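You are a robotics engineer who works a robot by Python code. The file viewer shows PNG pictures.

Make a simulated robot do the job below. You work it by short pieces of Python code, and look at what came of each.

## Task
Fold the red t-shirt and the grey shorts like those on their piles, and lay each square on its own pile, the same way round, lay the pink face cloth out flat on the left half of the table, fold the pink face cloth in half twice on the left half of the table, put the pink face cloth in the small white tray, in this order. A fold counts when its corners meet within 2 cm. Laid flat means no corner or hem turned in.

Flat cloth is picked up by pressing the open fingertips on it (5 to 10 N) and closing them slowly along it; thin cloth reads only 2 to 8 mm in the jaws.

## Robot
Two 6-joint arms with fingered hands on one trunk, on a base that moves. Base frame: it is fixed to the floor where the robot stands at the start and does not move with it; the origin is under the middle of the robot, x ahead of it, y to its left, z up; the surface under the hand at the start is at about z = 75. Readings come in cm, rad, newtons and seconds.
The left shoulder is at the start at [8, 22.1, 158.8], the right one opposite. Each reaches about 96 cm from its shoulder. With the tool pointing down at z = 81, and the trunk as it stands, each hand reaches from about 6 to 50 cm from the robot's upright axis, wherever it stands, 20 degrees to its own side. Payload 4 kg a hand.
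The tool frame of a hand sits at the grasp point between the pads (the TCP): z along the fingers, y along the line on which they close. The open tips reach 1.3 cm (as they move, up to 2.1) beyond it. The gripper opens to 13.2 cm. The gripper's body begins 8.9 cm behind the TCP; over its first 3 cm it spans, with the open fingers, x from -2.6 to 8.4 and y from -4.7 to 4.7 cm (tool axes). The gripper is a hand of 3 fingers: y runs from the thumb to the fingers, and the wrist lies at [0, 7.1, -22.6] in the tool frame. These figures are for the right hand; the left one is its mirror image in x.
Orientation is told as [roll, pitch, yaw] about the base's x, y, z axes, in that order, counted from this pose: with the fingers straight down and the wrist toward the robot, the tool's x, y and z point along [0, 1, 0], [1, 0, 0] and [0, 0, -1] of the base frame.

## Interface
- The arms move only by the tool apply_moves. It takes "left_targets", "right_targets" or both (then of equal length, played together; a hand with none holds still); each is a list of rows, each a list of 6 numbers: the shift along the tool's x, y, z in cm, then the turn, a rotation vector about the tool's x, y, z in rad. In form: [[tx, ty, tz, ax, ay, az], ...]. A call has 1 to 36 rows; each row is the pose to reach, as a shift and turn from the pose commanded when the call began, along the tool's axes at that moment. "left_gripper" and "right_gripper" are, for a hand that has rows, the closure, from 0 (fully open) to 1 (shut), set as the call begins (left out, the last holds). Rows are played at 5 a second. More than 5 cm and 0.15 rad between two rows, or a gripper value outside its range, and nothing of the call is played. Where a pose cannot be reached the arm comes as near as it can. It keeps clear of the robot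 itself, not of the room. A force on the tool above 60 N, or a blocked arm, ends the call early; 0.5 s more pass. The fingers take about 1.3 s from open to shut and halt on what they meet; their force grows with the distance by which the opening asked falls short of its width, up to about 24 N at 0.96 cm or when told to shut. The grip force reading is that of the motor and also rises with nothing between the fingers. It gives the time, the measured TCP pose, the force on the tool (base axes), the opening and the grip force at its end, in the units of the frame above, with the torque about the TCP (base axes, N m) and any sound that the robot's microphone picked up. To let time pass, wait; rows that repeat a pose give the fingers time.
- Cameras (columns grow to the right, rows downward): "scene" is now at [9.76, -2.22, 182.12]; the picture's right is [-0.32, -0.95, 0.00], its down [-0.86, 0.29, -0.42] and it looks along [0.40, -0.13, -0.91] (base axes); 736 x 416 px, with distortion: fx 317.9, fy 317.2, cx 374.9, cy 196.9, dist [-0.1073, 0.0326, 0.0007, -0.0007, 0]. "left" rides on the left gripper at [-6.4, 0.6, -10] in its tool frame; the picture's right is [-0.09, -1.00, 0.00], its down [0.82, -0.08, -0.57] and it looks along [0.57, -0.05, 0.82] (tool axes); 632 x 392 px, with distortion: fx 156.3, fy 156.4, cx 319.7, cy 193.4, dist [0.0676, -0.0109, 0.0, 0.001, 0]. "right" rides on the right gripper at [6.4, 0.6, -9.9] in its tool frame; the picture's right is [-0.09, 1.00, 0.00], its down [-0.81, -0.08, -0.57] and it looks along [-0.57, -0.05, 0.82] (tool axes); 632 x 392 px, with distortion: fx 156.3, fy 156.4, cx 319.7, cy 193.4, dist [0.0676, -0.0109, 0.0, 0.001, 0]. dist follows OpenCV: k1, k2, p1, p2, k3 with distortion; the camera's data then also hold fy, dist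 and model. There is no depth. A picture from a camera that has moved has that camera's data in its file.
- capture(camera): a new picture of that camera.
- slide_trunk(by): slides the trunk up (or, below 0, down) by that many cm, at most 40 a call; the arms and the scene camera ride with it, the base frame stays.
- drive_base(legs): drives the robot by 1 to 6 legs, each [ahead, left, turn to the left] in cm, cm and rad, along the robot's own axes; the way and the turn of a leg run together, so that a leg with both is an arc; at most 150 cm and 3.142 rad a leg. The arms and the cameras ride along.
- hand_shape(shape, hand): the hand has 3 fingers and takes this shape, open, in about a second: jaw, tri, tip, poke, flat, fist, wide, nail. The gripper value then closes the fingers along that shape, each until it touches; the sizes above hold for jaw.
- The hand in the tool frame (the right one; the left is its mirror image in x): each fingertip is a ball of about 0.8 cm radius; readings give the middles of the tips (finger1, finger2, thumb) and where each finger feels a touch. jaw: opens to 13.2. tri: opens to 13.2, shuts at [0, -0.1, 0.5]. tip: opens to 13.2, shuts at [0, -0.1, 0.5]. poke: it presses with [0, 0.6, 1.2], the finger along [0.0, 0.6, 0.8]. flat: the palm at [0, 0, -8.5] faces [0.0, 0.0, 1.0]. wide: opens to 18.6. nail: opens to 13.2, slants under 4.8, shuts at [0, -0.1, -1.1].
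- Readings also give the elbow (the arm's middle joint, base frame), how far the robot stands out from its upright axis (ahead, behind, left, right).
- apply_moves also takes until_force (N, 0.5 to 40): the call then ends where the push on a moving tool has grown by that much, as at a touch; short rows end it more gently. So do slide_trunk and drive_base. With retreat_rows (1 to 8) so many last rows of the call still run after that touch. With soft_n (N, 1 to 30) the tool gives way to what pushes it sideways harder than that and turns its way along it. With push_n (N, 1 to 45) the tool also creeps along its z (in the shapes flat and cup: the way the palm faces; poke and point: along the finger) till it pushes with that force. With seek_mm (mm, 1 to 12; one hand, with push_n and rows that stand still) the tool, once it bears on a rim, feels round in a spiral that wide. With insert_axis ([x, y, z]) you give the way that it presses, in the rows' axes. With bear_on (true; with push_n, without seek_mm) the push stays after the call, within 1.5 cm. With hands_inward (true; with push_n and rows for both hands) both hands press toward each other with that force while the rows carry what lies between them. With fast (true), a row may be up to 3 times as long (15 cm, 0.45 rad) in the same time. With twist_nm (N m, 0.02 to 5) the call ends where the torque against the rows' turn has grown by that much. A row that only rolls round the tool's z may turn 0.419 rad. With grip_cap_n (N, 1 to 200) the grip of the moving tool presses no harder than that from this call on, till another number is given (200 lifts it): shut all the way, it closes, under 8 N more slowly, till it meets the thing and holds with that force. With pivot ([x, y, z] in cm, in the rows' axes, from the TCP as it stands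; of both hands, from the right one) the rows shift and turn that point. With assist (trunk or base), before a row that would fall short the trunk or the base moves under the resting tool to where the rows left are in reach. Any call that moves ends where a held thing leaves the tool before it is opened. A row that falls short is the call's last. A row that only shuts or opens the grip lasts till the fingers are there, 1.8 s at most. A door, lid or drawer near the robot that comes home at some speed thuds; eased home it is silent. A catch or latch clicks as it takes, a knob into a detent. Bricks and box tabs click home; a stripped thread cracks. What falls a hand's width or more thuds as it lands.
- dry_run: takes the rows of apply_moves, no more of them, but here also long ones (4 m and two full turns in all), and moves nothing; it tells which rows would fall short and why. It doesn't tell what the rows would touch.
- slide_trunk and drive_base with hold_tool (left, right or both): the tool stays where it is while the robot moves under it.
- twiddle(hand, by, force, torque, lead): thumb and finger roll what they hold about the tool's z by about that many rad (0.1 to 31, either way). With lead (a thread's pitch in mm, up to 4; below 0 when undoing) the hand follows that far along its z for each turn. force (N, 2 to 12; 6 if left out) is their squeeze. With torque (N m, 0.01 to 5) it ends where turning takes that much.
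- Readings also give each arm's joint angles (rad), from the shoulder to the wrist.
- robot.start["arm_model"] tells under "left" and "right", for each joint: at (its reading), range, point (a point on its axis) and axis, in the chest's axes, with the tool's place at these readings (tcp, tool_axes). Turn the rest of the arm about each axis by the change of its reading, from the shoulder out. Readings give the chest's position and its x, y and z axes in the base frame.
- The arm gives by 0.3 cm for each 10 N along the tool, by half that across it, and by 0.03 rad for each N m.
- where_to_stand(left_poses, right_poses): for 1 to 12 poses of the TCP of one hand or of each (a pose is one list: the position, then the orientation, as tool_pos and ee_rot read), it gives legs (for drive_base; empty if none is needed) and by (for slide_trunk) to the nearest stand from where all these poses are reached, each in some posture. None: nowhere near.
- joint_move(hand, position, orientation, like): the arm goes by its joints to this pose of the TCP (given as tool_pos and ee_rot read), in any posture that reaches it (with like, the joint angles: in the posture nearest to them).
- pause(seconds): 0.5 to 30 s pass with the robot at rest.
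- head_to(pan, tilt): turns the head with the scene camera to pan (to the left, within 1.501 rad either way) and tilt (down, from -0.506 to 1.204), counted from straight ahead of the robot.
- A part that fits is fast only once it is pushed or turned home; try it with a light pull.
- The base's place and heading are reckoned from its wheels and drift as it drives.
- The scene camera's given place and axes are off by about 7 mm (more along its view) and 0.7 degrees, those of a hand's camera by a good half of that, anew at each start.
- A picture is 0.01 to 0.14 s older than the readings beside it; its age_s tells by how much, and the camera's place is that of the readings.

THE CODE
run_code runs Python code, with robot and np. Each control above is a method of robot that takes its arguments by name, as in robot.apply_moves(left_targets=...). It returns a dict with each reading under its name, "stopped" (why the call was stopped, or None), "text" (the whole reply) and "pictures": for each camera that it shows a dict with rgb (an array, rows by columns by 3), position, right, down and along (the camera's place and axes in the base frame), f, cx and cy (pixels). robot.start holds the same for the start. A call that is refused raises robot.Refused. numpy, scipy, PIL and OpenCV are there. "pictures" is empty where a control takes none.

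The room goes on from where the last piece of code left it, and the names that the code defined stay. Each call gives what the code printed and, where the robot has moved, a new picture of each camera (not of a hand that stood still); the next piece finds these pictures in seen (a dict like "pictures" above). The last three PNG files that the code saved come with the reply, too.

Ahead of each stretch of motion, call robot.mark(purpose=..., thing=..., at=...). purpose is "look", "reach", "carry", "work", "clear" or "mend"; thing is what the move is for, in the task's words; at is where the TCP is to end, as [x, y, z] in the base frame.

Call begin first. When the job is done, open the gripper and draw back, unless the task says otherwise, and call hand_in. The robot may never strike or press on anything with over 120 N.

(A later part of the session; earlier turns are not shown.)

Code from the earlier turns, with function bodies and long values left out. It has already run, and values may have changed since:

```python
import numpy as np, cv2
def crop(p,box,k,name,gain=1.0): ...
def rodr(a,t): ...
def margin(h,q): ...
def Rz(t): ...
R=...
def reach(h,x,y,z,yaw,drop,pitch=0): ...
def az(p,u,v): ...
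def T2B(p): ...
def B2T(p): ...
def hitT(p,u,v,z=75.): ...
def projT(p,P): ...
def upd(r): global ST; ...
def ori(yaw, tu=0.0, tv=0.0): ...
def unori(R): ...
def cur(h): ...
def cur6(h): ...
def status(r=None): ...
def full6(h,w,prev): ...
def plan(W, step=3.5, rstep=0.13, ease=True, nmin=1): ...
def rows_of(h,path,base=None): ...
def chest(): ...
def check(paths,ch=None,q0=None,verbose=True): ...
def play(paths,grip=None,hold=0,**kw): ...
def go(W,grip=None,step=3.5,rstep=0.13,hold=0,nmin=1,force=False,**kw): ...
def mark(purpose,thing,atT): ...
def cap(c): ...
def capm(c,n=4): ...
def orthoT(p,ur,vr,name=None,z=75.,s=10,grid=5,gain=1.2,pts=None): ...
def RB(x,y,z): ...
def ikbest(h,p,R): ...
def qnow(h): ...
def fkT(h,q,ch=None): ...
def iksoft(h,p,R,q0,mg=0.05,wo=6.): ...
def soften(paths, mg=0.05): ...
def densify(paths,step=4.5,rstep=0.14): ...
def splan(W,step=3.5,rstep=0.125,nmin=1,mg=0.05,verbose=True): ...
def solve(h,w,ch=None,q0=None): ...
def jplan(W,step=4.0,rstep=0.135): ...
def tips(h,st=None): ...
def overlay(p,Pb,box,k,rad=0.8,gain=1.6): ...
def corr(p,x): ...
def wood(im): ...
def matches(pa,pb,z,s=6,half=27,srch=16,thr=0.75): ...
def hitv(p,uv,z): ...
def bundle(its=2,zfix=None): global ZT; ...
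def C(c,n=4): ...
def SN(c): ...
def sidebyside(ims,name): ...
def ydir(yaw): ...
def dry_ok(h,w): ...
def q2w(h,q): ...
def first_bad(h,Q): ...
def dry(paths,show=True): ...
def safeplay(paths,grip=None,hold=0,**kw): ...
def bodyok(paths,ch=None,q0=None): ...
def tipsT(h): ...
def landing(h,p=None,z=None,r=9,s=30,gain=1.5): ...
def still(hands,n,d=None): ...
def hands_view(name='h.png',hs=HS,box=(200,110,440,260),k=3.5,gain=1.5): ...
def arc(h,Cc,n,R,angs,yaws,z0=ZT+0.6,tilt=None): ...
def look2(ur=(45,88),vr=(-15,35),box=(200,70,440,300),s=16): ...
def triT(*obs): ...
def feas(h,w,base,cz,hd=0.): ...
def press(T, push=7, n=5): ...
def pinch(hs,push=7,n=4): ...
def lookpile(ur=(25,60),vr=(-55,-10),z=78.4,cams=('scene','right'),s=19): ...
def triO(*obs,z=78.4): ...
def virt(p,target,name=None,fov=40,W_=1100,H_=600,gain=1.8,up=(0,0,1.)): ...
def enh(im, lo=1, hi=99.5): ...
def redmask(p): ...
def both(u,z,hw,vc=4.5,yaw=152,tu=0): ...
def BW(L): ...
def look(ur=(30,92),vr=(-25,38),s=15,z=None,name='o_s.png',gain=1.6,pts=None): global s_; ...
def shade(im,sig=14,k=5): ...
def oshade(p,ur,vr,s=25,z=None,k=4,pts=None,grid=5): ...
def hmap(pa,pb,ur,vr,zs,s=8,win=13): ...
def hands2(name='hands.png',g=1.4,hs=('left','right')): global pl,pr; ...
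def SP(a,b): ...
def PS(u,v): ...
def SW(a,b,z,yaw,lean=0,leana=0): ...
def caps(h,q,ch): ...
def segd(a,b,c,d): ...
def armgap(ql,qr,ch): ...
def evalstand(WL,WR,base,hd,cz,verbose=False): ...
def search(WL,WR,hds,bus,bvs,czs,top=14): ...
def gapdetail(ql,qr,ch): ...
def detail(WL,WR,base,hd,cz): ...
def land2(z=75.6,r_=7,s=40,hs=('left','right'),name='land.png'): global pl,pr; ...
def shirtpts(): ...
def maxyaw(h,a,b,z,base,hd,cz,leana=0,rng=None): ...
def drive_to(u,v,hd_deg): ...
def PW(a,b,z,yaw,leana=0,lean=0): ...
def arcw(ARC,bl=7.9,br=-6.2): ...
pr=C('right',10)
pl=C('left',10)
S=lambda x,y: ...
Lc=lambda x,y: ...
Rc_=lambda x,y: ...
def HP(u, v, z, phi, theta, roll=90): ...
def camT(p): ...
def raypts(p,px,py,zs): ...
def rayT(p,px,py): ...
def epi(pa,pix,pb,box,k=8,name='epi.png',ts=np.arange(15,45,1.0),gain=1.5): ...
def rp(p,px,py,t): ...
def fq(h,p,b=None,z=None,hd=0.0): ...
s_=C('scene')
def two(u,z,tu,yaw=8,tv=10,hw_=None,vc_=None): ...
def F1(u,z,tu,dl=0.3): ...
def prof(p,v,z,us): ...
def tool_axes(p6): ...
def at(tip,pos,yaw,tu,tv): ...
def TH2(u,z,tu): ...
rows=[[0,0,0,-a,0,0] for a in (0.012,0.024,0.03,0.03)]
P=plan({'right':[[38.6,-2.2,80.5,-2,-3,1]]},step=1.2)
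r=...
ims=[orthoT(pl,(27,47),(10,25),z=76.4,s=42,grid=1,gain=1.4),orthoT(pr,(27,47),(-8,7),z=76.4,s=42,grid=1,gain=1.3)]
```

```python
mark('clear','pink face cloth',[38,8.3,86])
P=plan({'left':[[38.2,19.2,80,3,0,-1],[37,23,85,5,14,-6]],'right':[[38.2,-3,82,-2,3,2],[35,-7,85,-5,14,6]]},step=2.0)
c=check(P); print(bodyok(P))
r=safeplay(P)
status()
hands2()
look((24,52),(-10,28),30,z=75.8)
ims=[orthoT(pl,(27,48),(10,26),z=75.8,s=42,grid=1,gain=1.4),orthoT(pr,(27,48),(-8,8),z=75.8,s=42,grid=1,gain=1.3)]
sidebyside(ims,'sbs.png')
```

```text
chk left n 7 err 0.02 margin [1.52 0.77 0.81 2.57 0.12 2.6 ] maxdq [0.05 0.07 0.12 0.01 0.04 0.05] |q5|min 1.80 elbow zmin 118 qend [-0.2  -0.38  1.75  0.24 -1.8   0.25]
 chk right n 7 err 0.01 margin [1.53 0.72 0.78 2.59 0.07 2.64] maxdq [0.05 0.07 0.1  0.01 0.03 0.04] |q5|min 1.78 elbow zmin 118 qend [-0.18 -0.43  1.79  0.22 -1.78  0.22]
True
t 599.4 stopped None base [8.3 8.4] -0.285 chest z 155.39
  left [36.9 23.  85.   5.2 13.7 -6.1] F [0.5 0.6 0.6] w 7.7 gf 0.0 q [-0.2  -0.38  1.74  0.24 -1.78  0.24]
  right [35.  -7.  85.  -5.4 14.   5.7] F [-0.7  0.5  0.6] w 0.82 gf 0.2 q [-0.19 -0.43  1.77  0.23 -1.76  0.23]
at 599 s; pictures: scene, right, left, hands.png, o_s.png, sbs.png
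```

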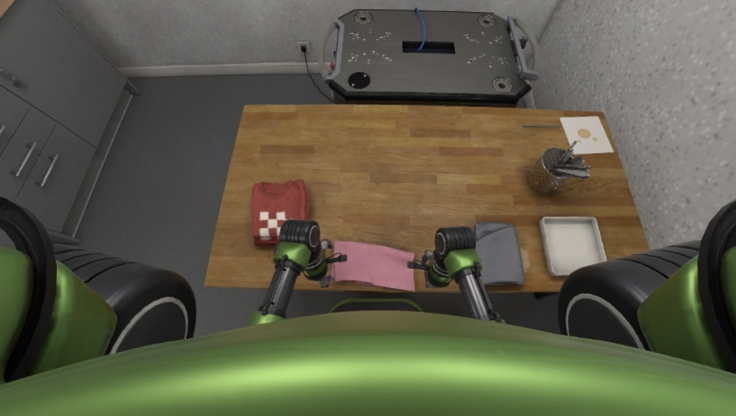

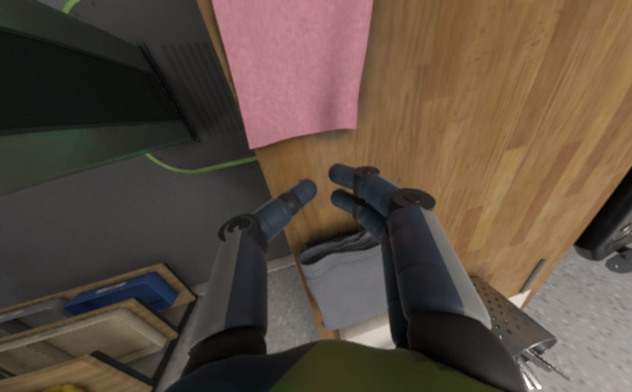

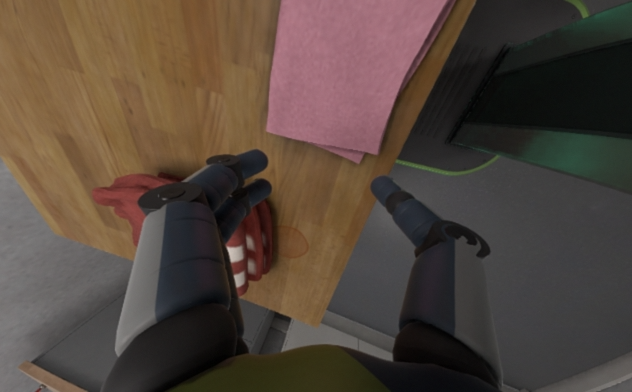

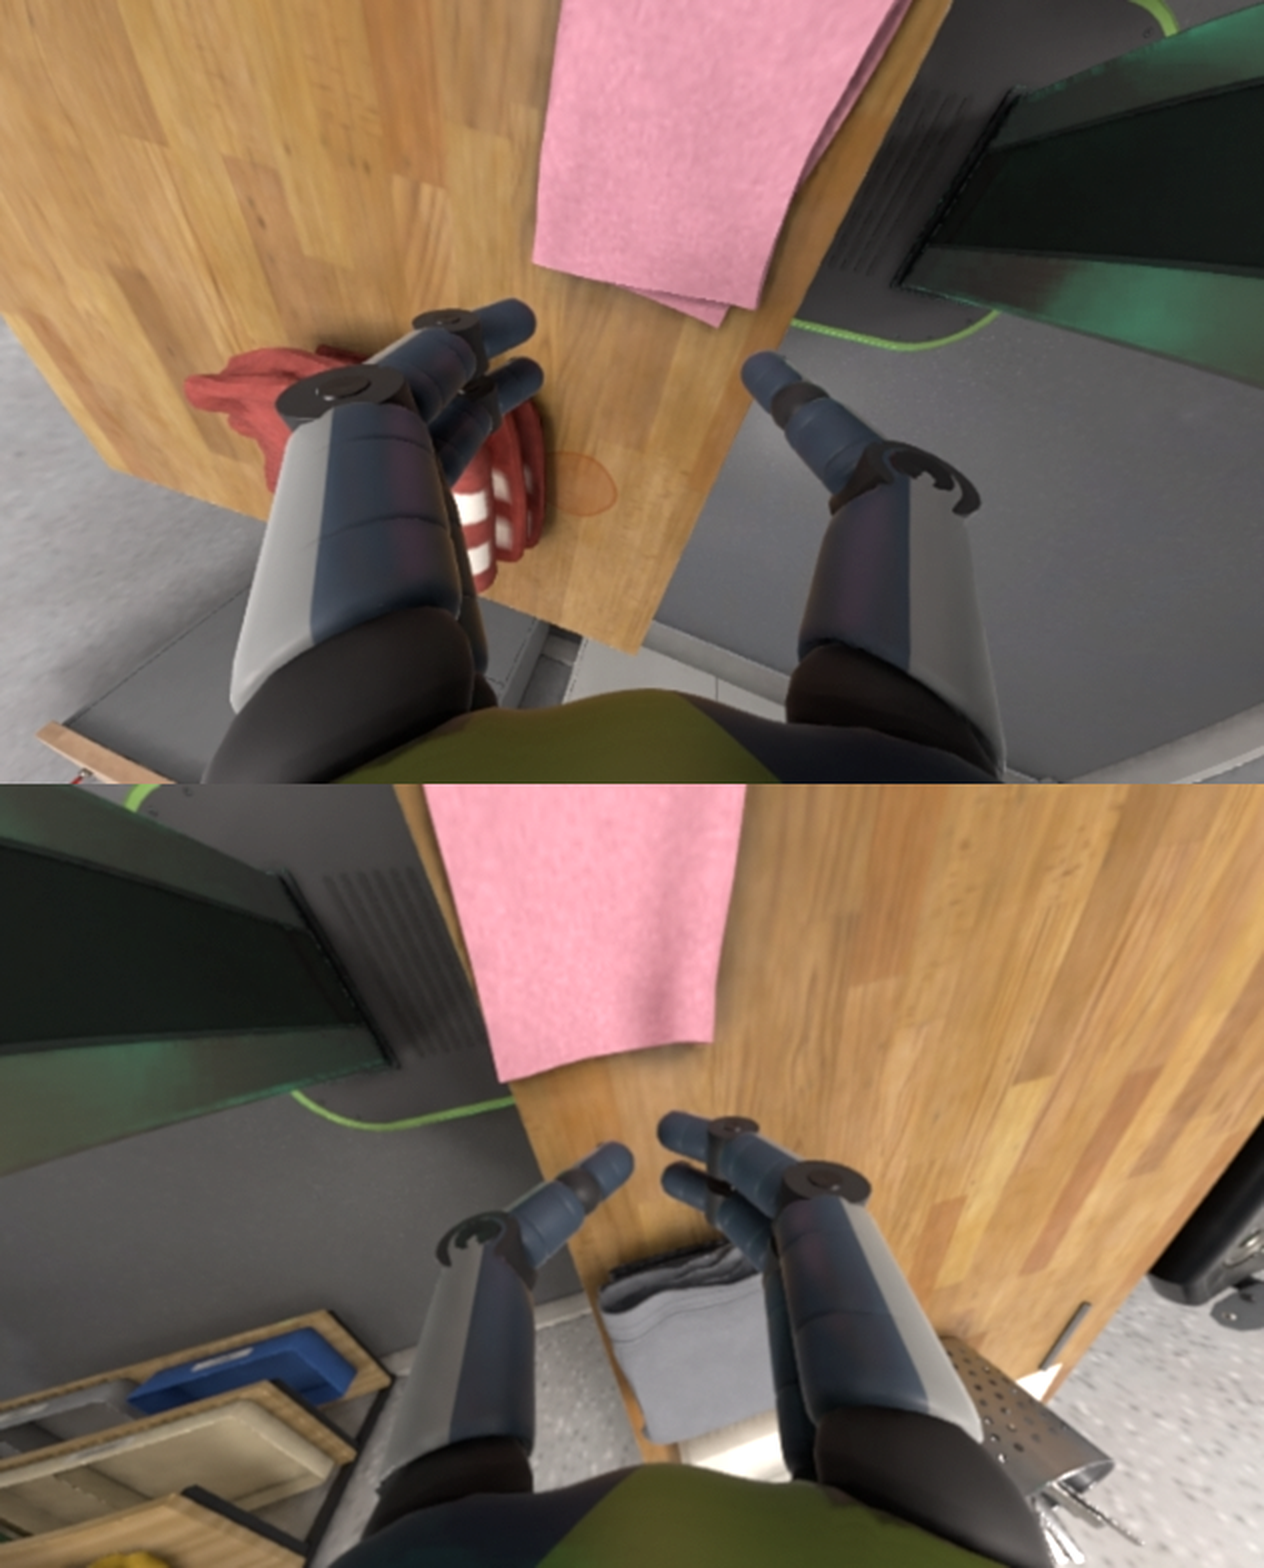

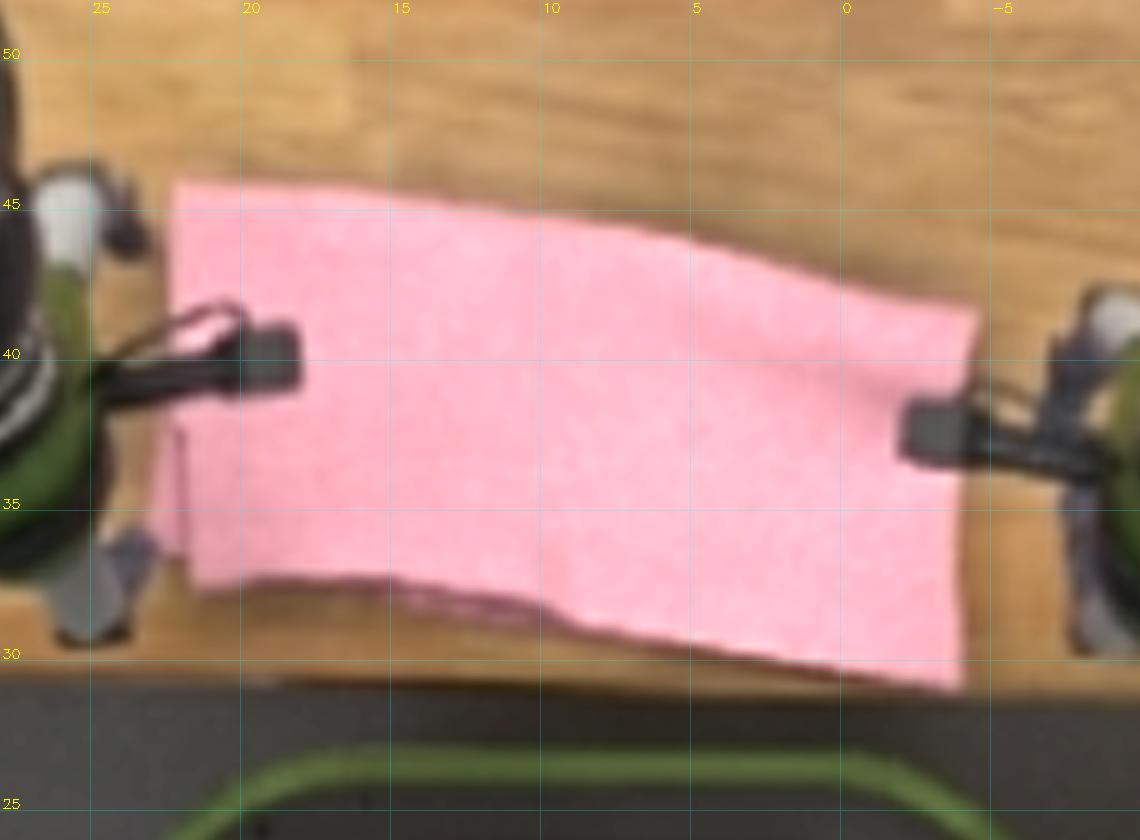

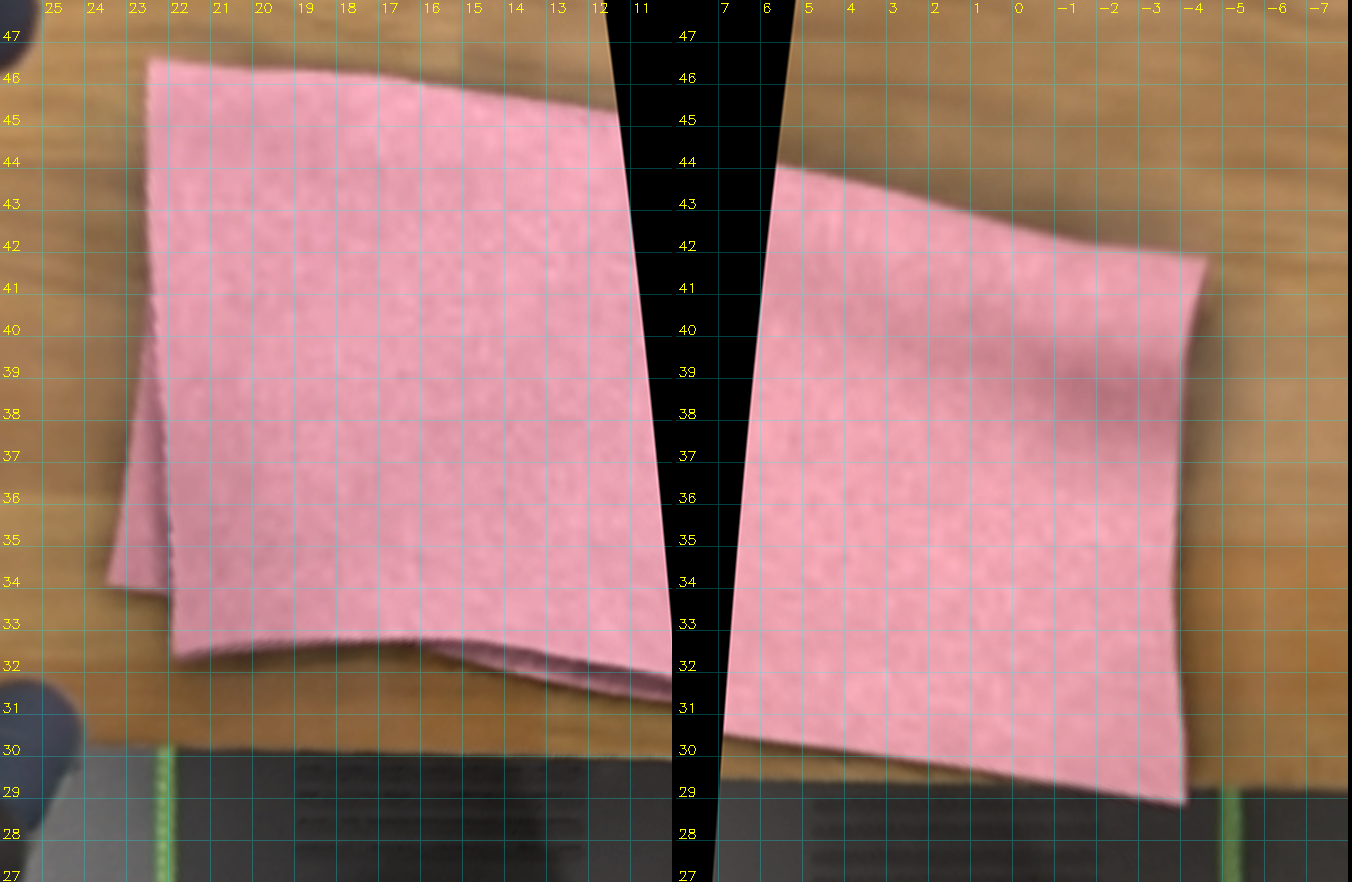

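```python
status()
import inspect
im=look((20,65),(-25,40),14,z=75.5)
s_p = s_
from PIL import Image
Image.fromarray(s_['rgb']).save('scene_now.png')
hands2(name='hands_now.png')
```

```text
t 599.4 stopped None base [8.3 8.4] -0.285 chest z 155.39
  left [36.9 23.  85.   5.2 13.7 -6.1] F [0.5 0.6 0.6] w 7.7 gf 0.0 q [-0.2  -0.38  1.74  0.24 -1.78  0.24]
  right [35.  -7.  85.  -5.4 14.   5.7] F [-0.7  0.5  0.6] w 0.82 gf 0.2 q [-0.19 -0.43  1.77  0.23 -1.76  0.23]
at 599 s; pictures: o_s.png, scene_now.png, hands_now.png
```

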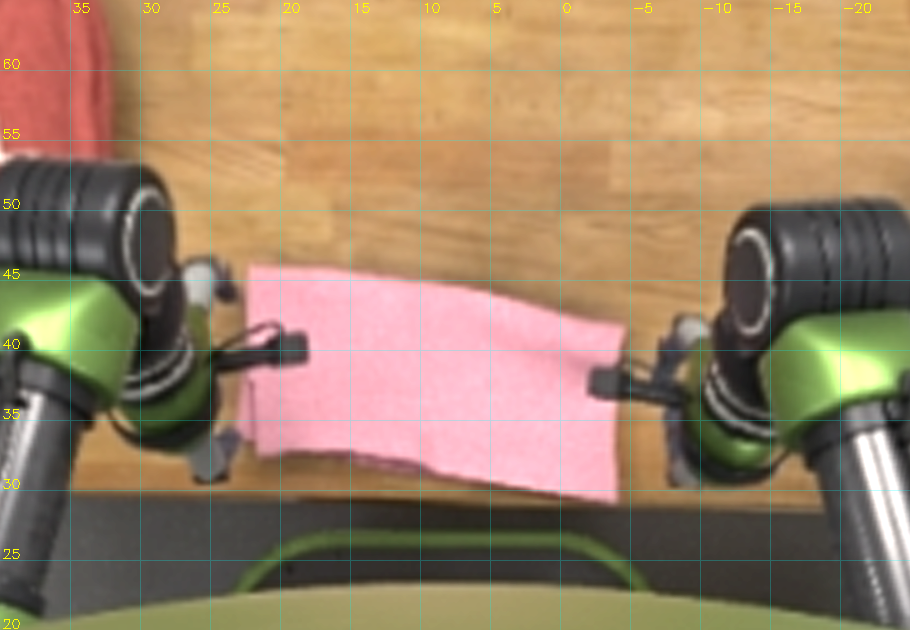

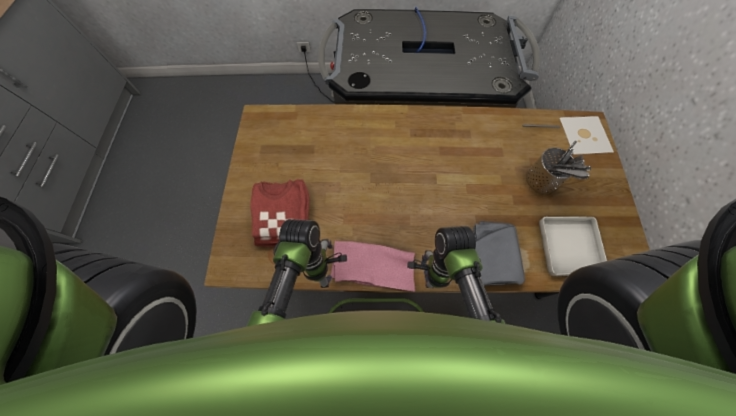

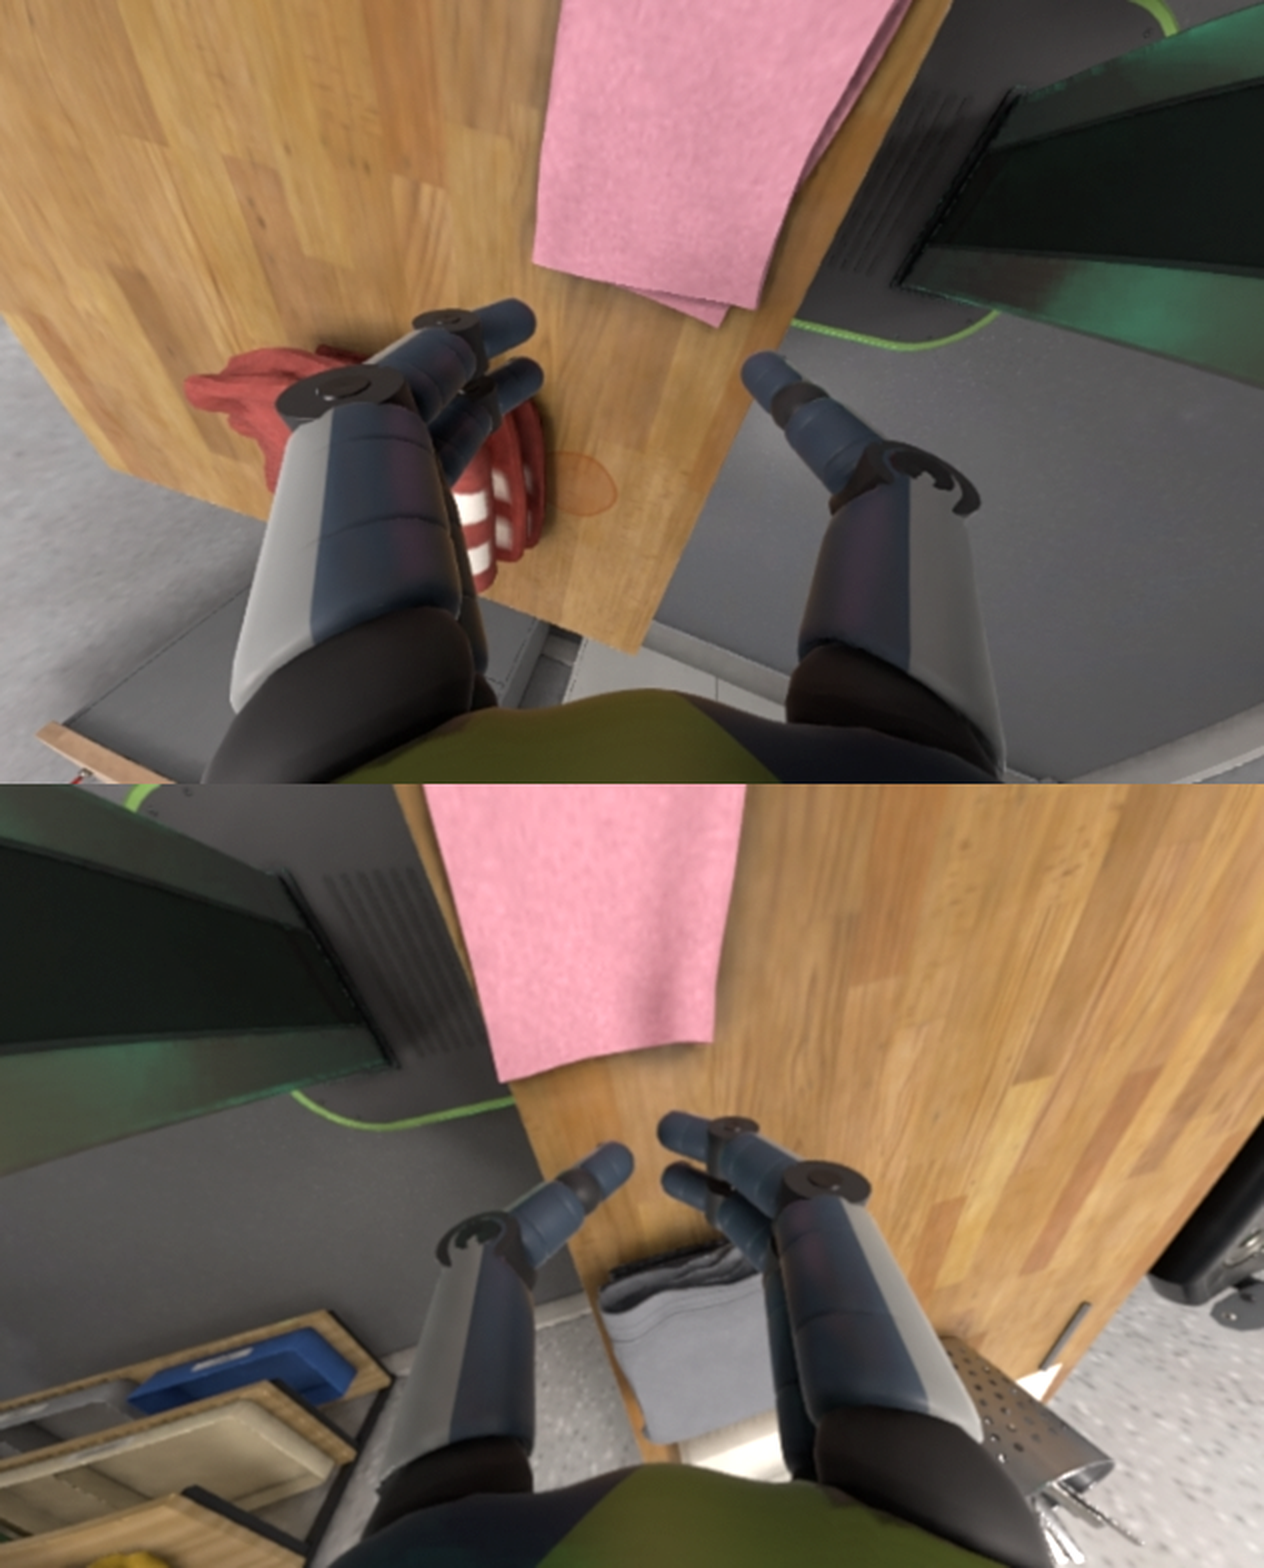

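```python
a=orthoT(pl,(28,50),(6,28),z=75.7,s=36,grid=2,gain=1.3)
b=orthoT(pr,(25,47),(-10,12),z=75.7,s=36,grid=2,gain=1.3)
print(type(a))
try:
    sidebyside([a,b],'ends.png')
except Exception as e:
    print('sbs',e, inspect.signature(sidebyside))
print(camT(pl)); print(camT(pr)); print(camT(s_))
print(tipsT('left')); print(tipsT('right'))
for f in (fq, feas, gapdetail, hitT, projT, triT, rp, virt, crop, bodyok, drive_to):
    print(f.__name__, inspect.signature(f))
am=robot.start['arm_model']['right']
print(am)
```

```text
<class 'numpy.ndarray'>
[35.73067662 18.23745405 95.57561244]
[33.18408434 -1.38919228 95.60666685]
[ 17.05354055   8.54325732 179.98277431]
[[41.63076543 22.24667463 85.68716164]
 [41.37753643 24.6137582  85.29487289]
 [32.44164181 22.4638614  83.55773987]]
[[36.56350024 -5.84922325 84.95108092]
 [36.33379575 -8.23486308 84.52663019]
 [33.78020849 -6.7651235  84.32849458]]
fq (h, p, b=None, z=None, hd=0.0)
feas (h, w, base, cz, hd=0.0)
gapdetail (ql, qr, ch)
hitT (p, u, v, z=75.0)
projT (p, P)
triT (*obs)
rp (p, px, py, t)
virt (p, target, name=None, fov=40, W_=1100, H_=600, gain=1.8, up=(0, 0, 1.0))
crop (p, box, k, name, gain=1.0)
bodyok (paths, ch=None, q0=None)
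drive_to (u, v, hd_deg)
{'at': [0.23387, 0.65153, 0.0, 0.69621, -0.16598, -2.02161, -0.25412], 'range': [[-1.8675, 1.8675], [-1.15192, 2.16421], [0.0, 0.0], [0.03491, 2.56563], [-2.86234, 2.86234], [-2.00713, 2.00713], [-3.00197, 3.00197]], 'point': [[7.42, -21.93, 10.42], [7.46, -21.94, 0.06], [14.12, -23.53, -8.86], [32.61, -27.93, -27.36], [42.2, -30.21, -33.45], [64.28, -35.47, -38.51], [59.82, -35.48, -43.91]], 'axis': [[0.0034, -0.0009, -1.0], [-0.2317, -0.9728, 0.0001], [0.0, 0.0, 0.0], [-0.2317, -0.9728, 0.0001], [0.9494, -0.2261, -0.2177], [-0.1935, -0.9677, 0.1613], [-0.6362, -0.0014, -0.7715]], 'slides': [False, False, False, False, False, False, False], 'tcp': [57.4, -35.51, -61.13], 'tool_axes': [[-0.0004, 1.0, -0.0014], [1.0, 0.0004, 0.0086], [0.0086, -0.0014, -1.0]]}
at 599 s; pictures: ends.png
```

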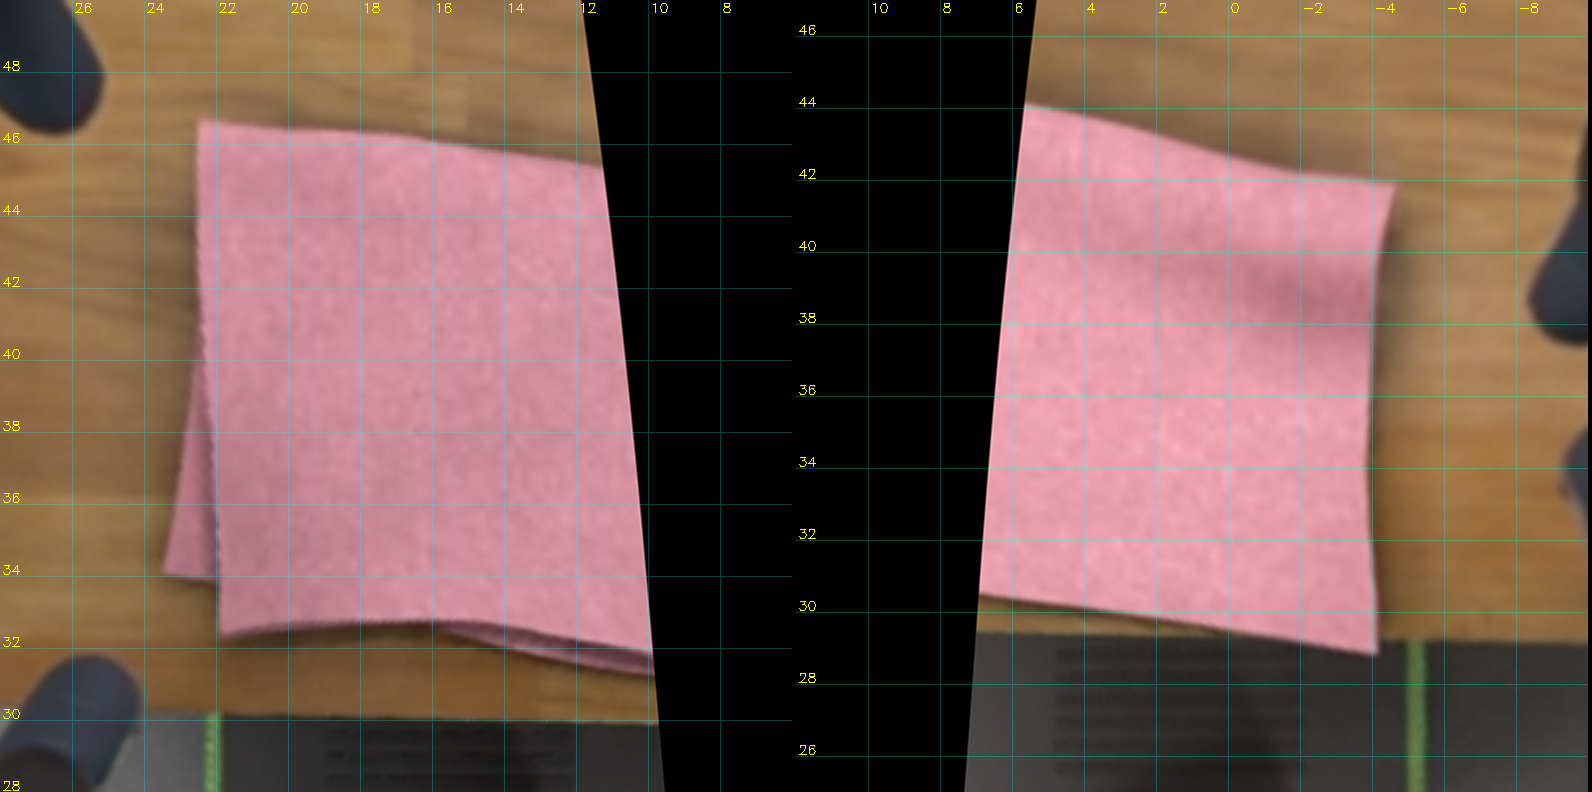

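```python
THUMB=np.array([0,-7.5,0.4])
p=at(THUMB,[32.7,21.1,77.8],-3,0,0)
print(np.round(p,2))
P=plan({'left':[p]},step=2.5)
check(P); print(bodyok(P))
mark('reach','pink face cloth, top left corner',p[:3])
safeplay(P,grip={'left':0.0},hold=2)
print(tipsT('left'))
land2(z=75.7,r_=10,s=40,hs=('left',))
hands2(hs=('left',))
```

```text
[40.19 20.71 78.2  -3.    0.    0.  ]
 chk left n 5 err 0.00 margin [1.55 0.81 0.87 2.63 0.15 2.73] maxdq [0.04 0.1  0.17 0.02 0.03 0.01] |q5|min 1.78 elbow zmin 118 qend [-0.32 -0.04  1.21  0.18 -1.85  0.26]
True
[[47.68745024 19.00296619 77.8       ]
 [47.74674093 21.35326077 77.87      ]
 [32.87319892 20.97031416 77.96      ]]
at 601 s; pictures: scene, left, land.png, hands.png
```

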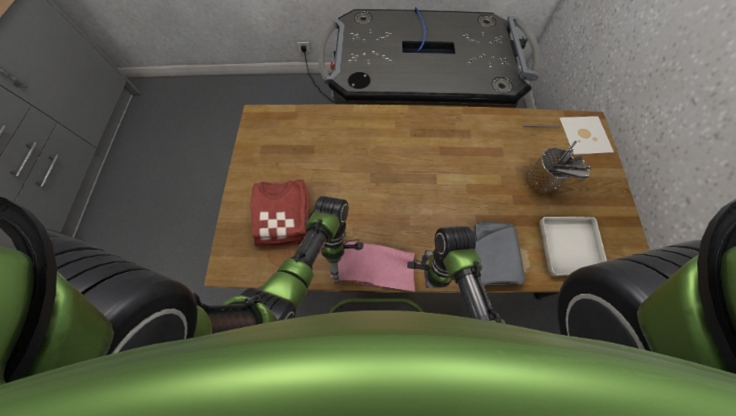

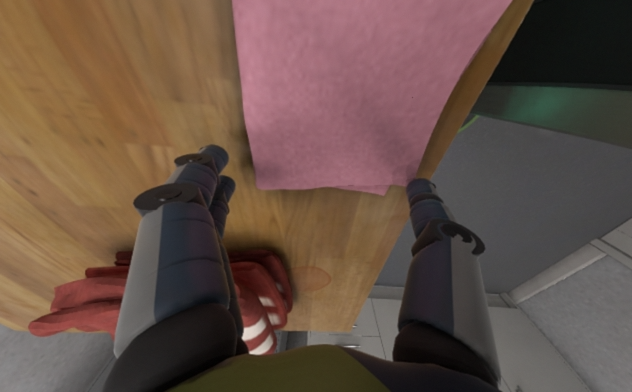

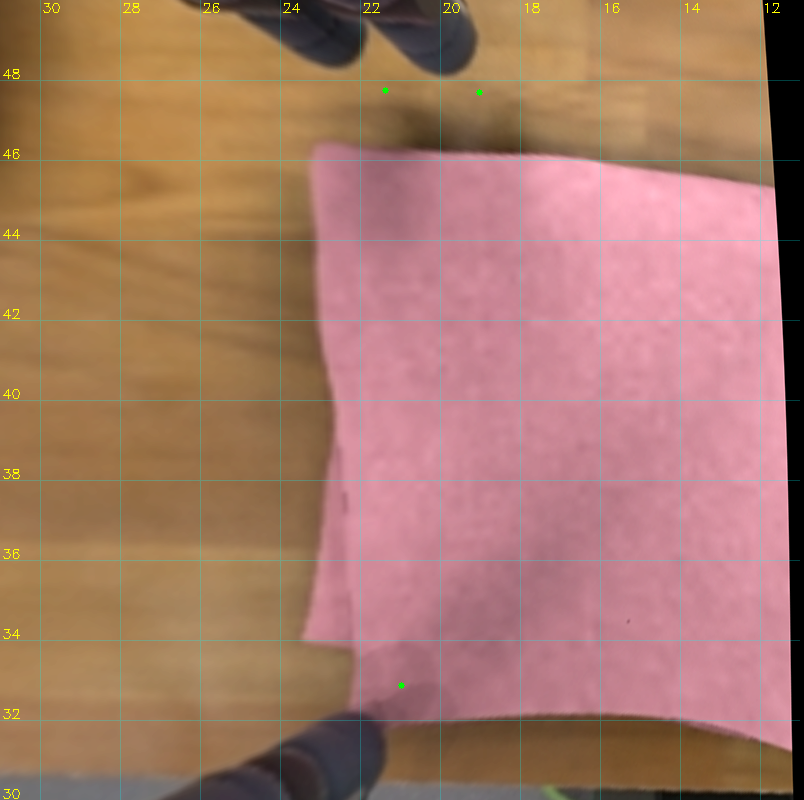

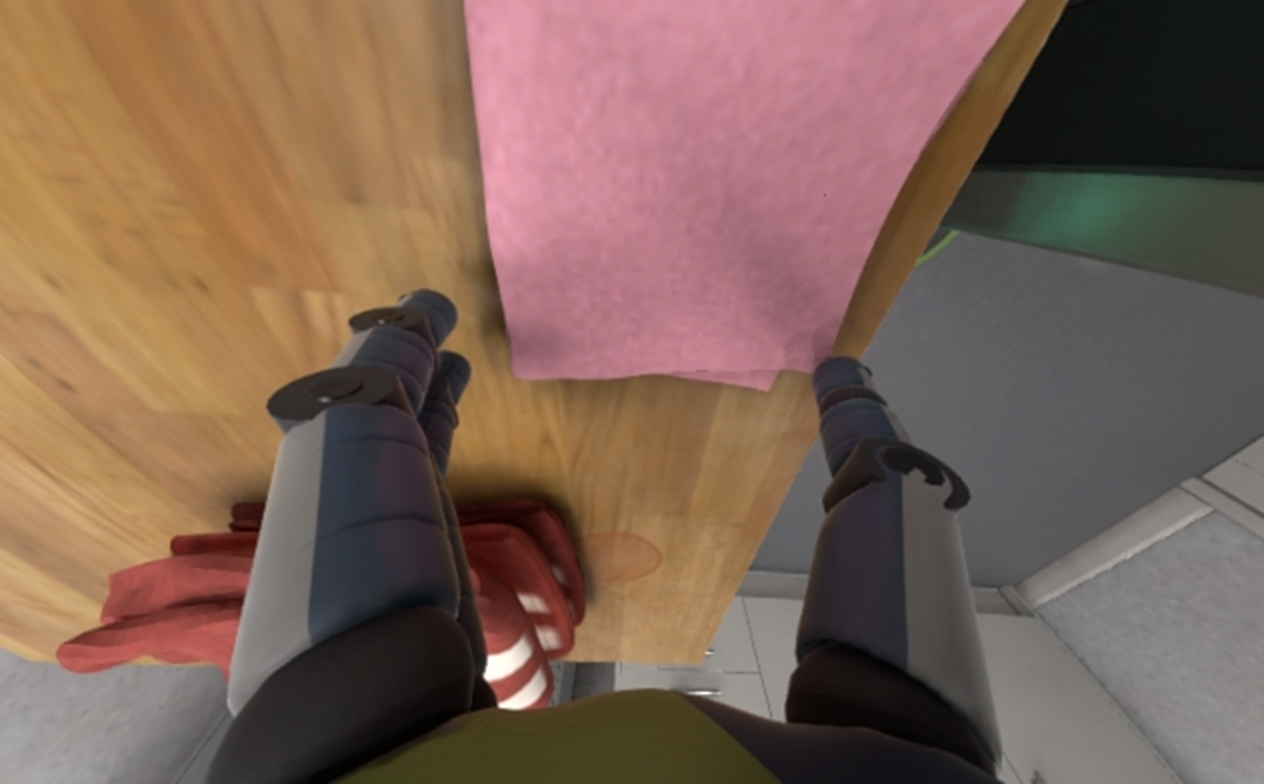

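```python
p=at(THUMB,[32.65,21.4,76.9],-4,0,0)
mark('work','pink face cloth, square the top left corner',p[:3])
r=press({'left':p},push=2,n=3)
print(tipsT('left'))
import re
print(R['text'][:1500] if 'R' in globals() and isinstance(R,dict) else type(r))
land2(z=75.8,r_=10,s=40,hs=('left',))
hands2(hs=('left',))
```

```text
[[47.41588031 19.30267008 76.62258029]
 [47.49169138 21.6524877  76.69265025]
 [32.61593039 21.37365838 76.7974802 ]]
<class 'dict'>
at 602 s; pictures: scene, left, land.png, hands.png
```

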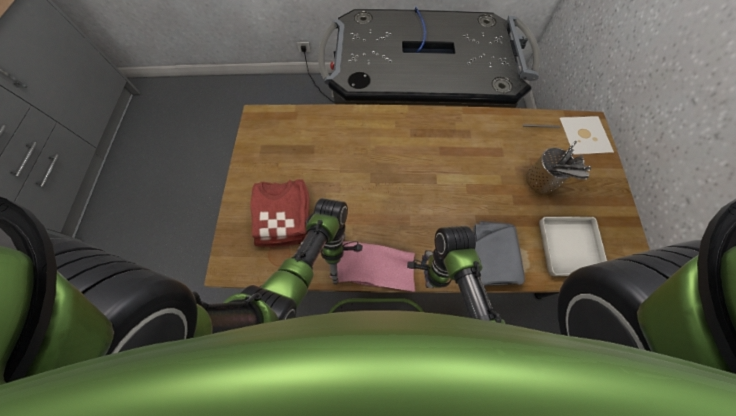

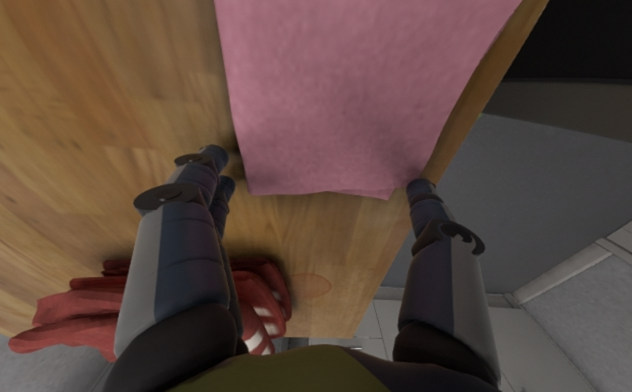

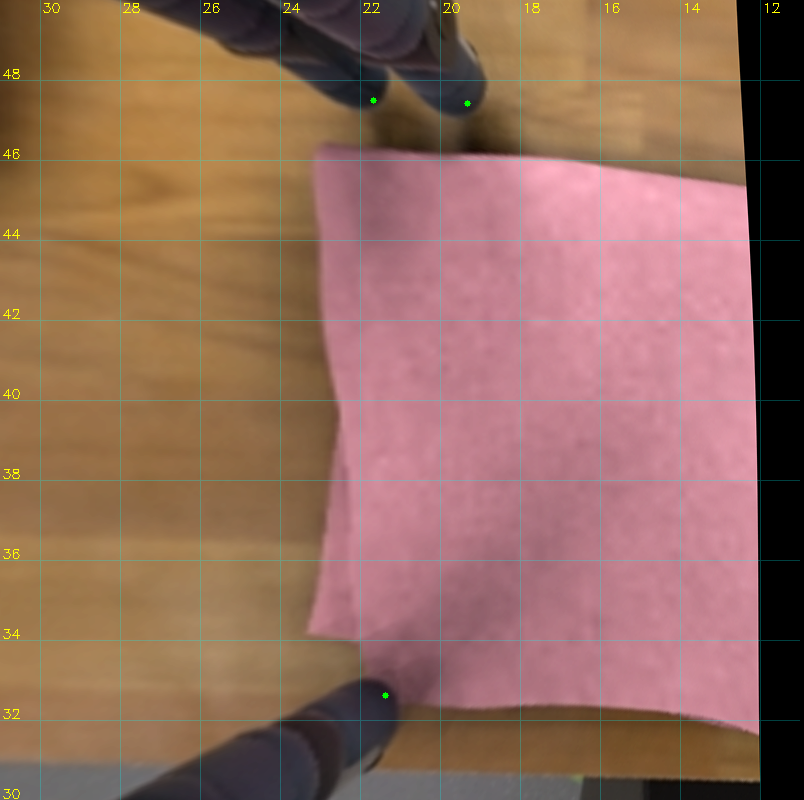

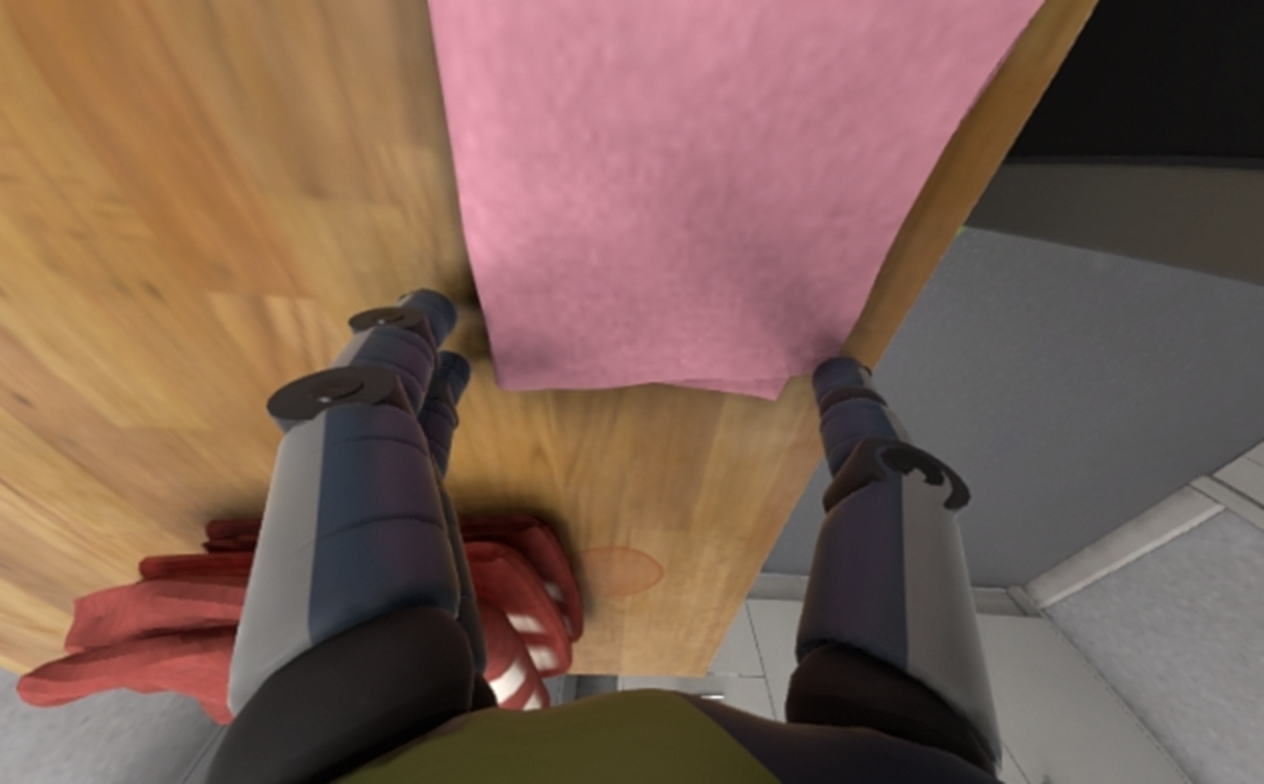

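```python
print(r['text'][:2500])
status()
```

```text
t: 602.1
left_tool_pos: [44.37, 8.8, 77.2]
left_ee_rot: [0.0, 0.001, -0.348]
left_wrist_force: [0.3, -0.4, 0.5]
left_mean force: [-0.28, 0.21, 0.02]
left_torque: [-0.01, -0.02, 0.02]
left_grip_width: 13.14
left_grip_force: 0.0
left_shape: jaw
left_fingertips: [[-1.2, 7.42, 0.57], [1.15, 7.35, 0.5], [-0.05, -7.48, 0.41]]
left_joint angles: [-0.318, -0.017, 0.0, 1.143, 0.166, -1.805, 0.237]
left_elbow: [27.05, 23.0, 118.01]
right_tool_pos: [31.65, -16.58, 84.97]
right_ee_rot: [0.124, -0.232, -0.394]
right_wrist_force: [0.5, -0.1, -0.1]
right_mean force: [-0.39, -0.15, 0.02]
right_torque: [-0.01, -0.01, -0.01]
right_grip_width: 0.82
right_grip_force: 0.0
right_shape: jaw
right_fingertips: [[1.22, 1.37, 0.52], [-1.21, 1.3, 0.64], [0.02, -1.37, 0.36]]
right_joint angles: [-0.188, -0.428, 0.0, 1.772, 0.227, -1.765, 0.234]
right_elbow: [-0.24, -16.42, 119.55]
left joints allow a turn about the tool's z of: [3.142, -2.618]
trunk travel left (down, up): [-80.7, 3.3]
robot x, y, heading: [10.34, 5.72, -0.285]
stands out: [45.1, 29.0, 31.1, 30.5]
chest position: [10.47, 5.61, 155.39]
chest axes: [[0.9589, -0.2837, -0.0009], [0.2837, 0.9589, 0.0002], [0.0009, -0.0004, 1.0]]
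head pan, tilt: [0.0, 1.15]
t 602.1 stopped None base [8.3 8.4] -0.285 chest z 155.39
  left [40.1 21.  77.2 -3.6 -0.1  0. ] F [ 0.4 -0.3  0.5] w 13.14 gf 0.0 q [-0.32 -0.02  1.14  0.17 -1.8   0.24]
  right [35.  -7.  85.  -5.4 13.9  5.7] F [ 0.5  0.  -0.1] w 0.82 gf 0.0 q [-0.19 -0.43  1.77  0.23 -1.76  0.23]
at 602 s; pictures: none, as the robot has not moved
```

```python
rows=[[0,0,0.15*(i+1),0,0,0] for i in range(6)]
r=robot.apply_moves(left_targets=rows,until_force=1.5); upd(r)
print(r['stopped']); print([l for l in r['text'].split('\n') if 'left' in l and ('force' in l or 'touch' in l or 'torque' in l)])
print(tipsT('left'))
land2(z=75.8,r_=10,s=40,hs=('left',))
```

```text
stopped in row 6 (left hand): the force on the tool changed by as much as was asked; the commanded pose now lies on the row's line, as far along as the tool got
['left_wrist_force: [-0.1, -0.4, 1.5]', 'left_torque: [0.02, 0.06, 0.01]', 'left_grip_force: 0.0', "stopped in row 6 (left hand): the force on the tool changed by as much as was asked; the commanded pose now lies on the row's line, as far along as the tool got"]
[[47.35771066 19.21301659 76.0577426 ]
 [47.43366174 21.56282553 76.12795228]
 [32.39221458 21.35439743 76.27295177]]
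at 604 s; pictures: scene, left, land.png
```

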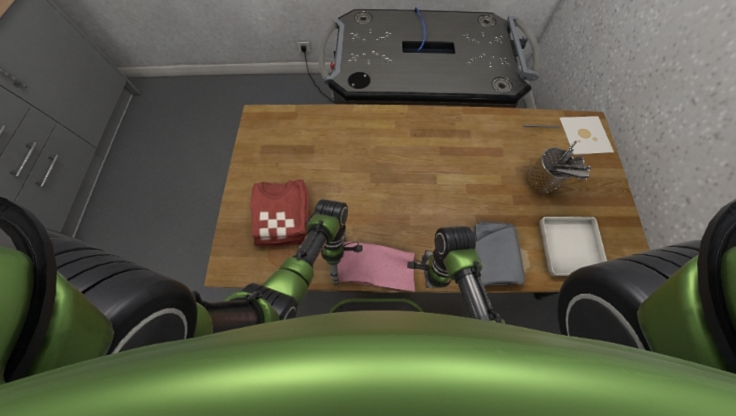

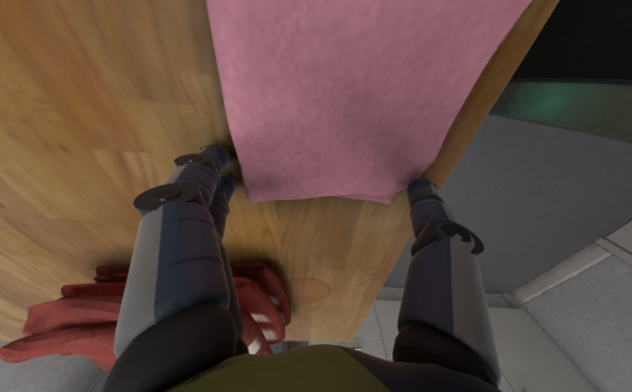

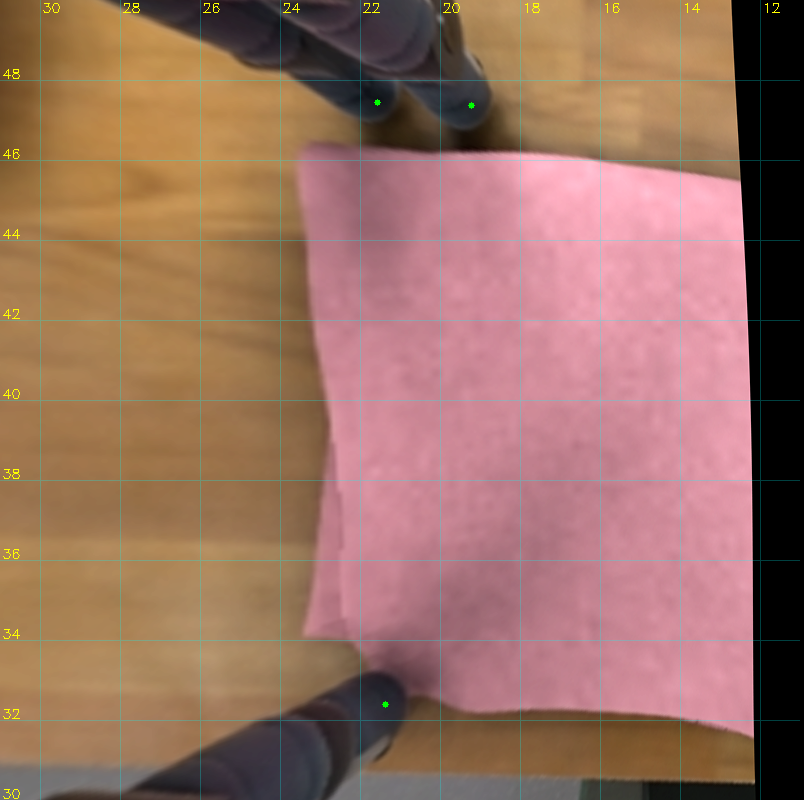

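```python
c=cur6('left')
th=tipsT('left')[2]
p=at(THUMB,[th[0]+1.1,th[1]+1.15,th[2]-0.02],c[3]-4,c[4],c[5])
P=plan({'left':[p]},step=0.45)
safeplay(P)
print(tipsT('left')); status()
land2(z=75.8,r_=10,s=40,hs=('left',))
```

```text
[[48.04024775 19.30721683 75.99018143]
 [48.28488846 21.64534864 76.06495125]
 [33.42436126 22.48806218 76.177491  ]]
t 605.3 stopped None base [8.3 8.4] -0.285 chest z 155.39
  left [40.8 21.5 76.6 -7.7 -0.   0.1] F [ 1.  -0.3  0.5] w 13.13 gf 0.2 q [-0.3   0.01  1.09  0.11 -1.79  0.16]
  right [35.  -7.  85.  -5.4 13.9  5.7] F [-0.7  0.4 -0.5] w 0.82 gf 0.0 q [-0.19 -0.43  1.77  0.23 -1.76  0.23]
at 605 s; pictures: scene, left, land.png
```

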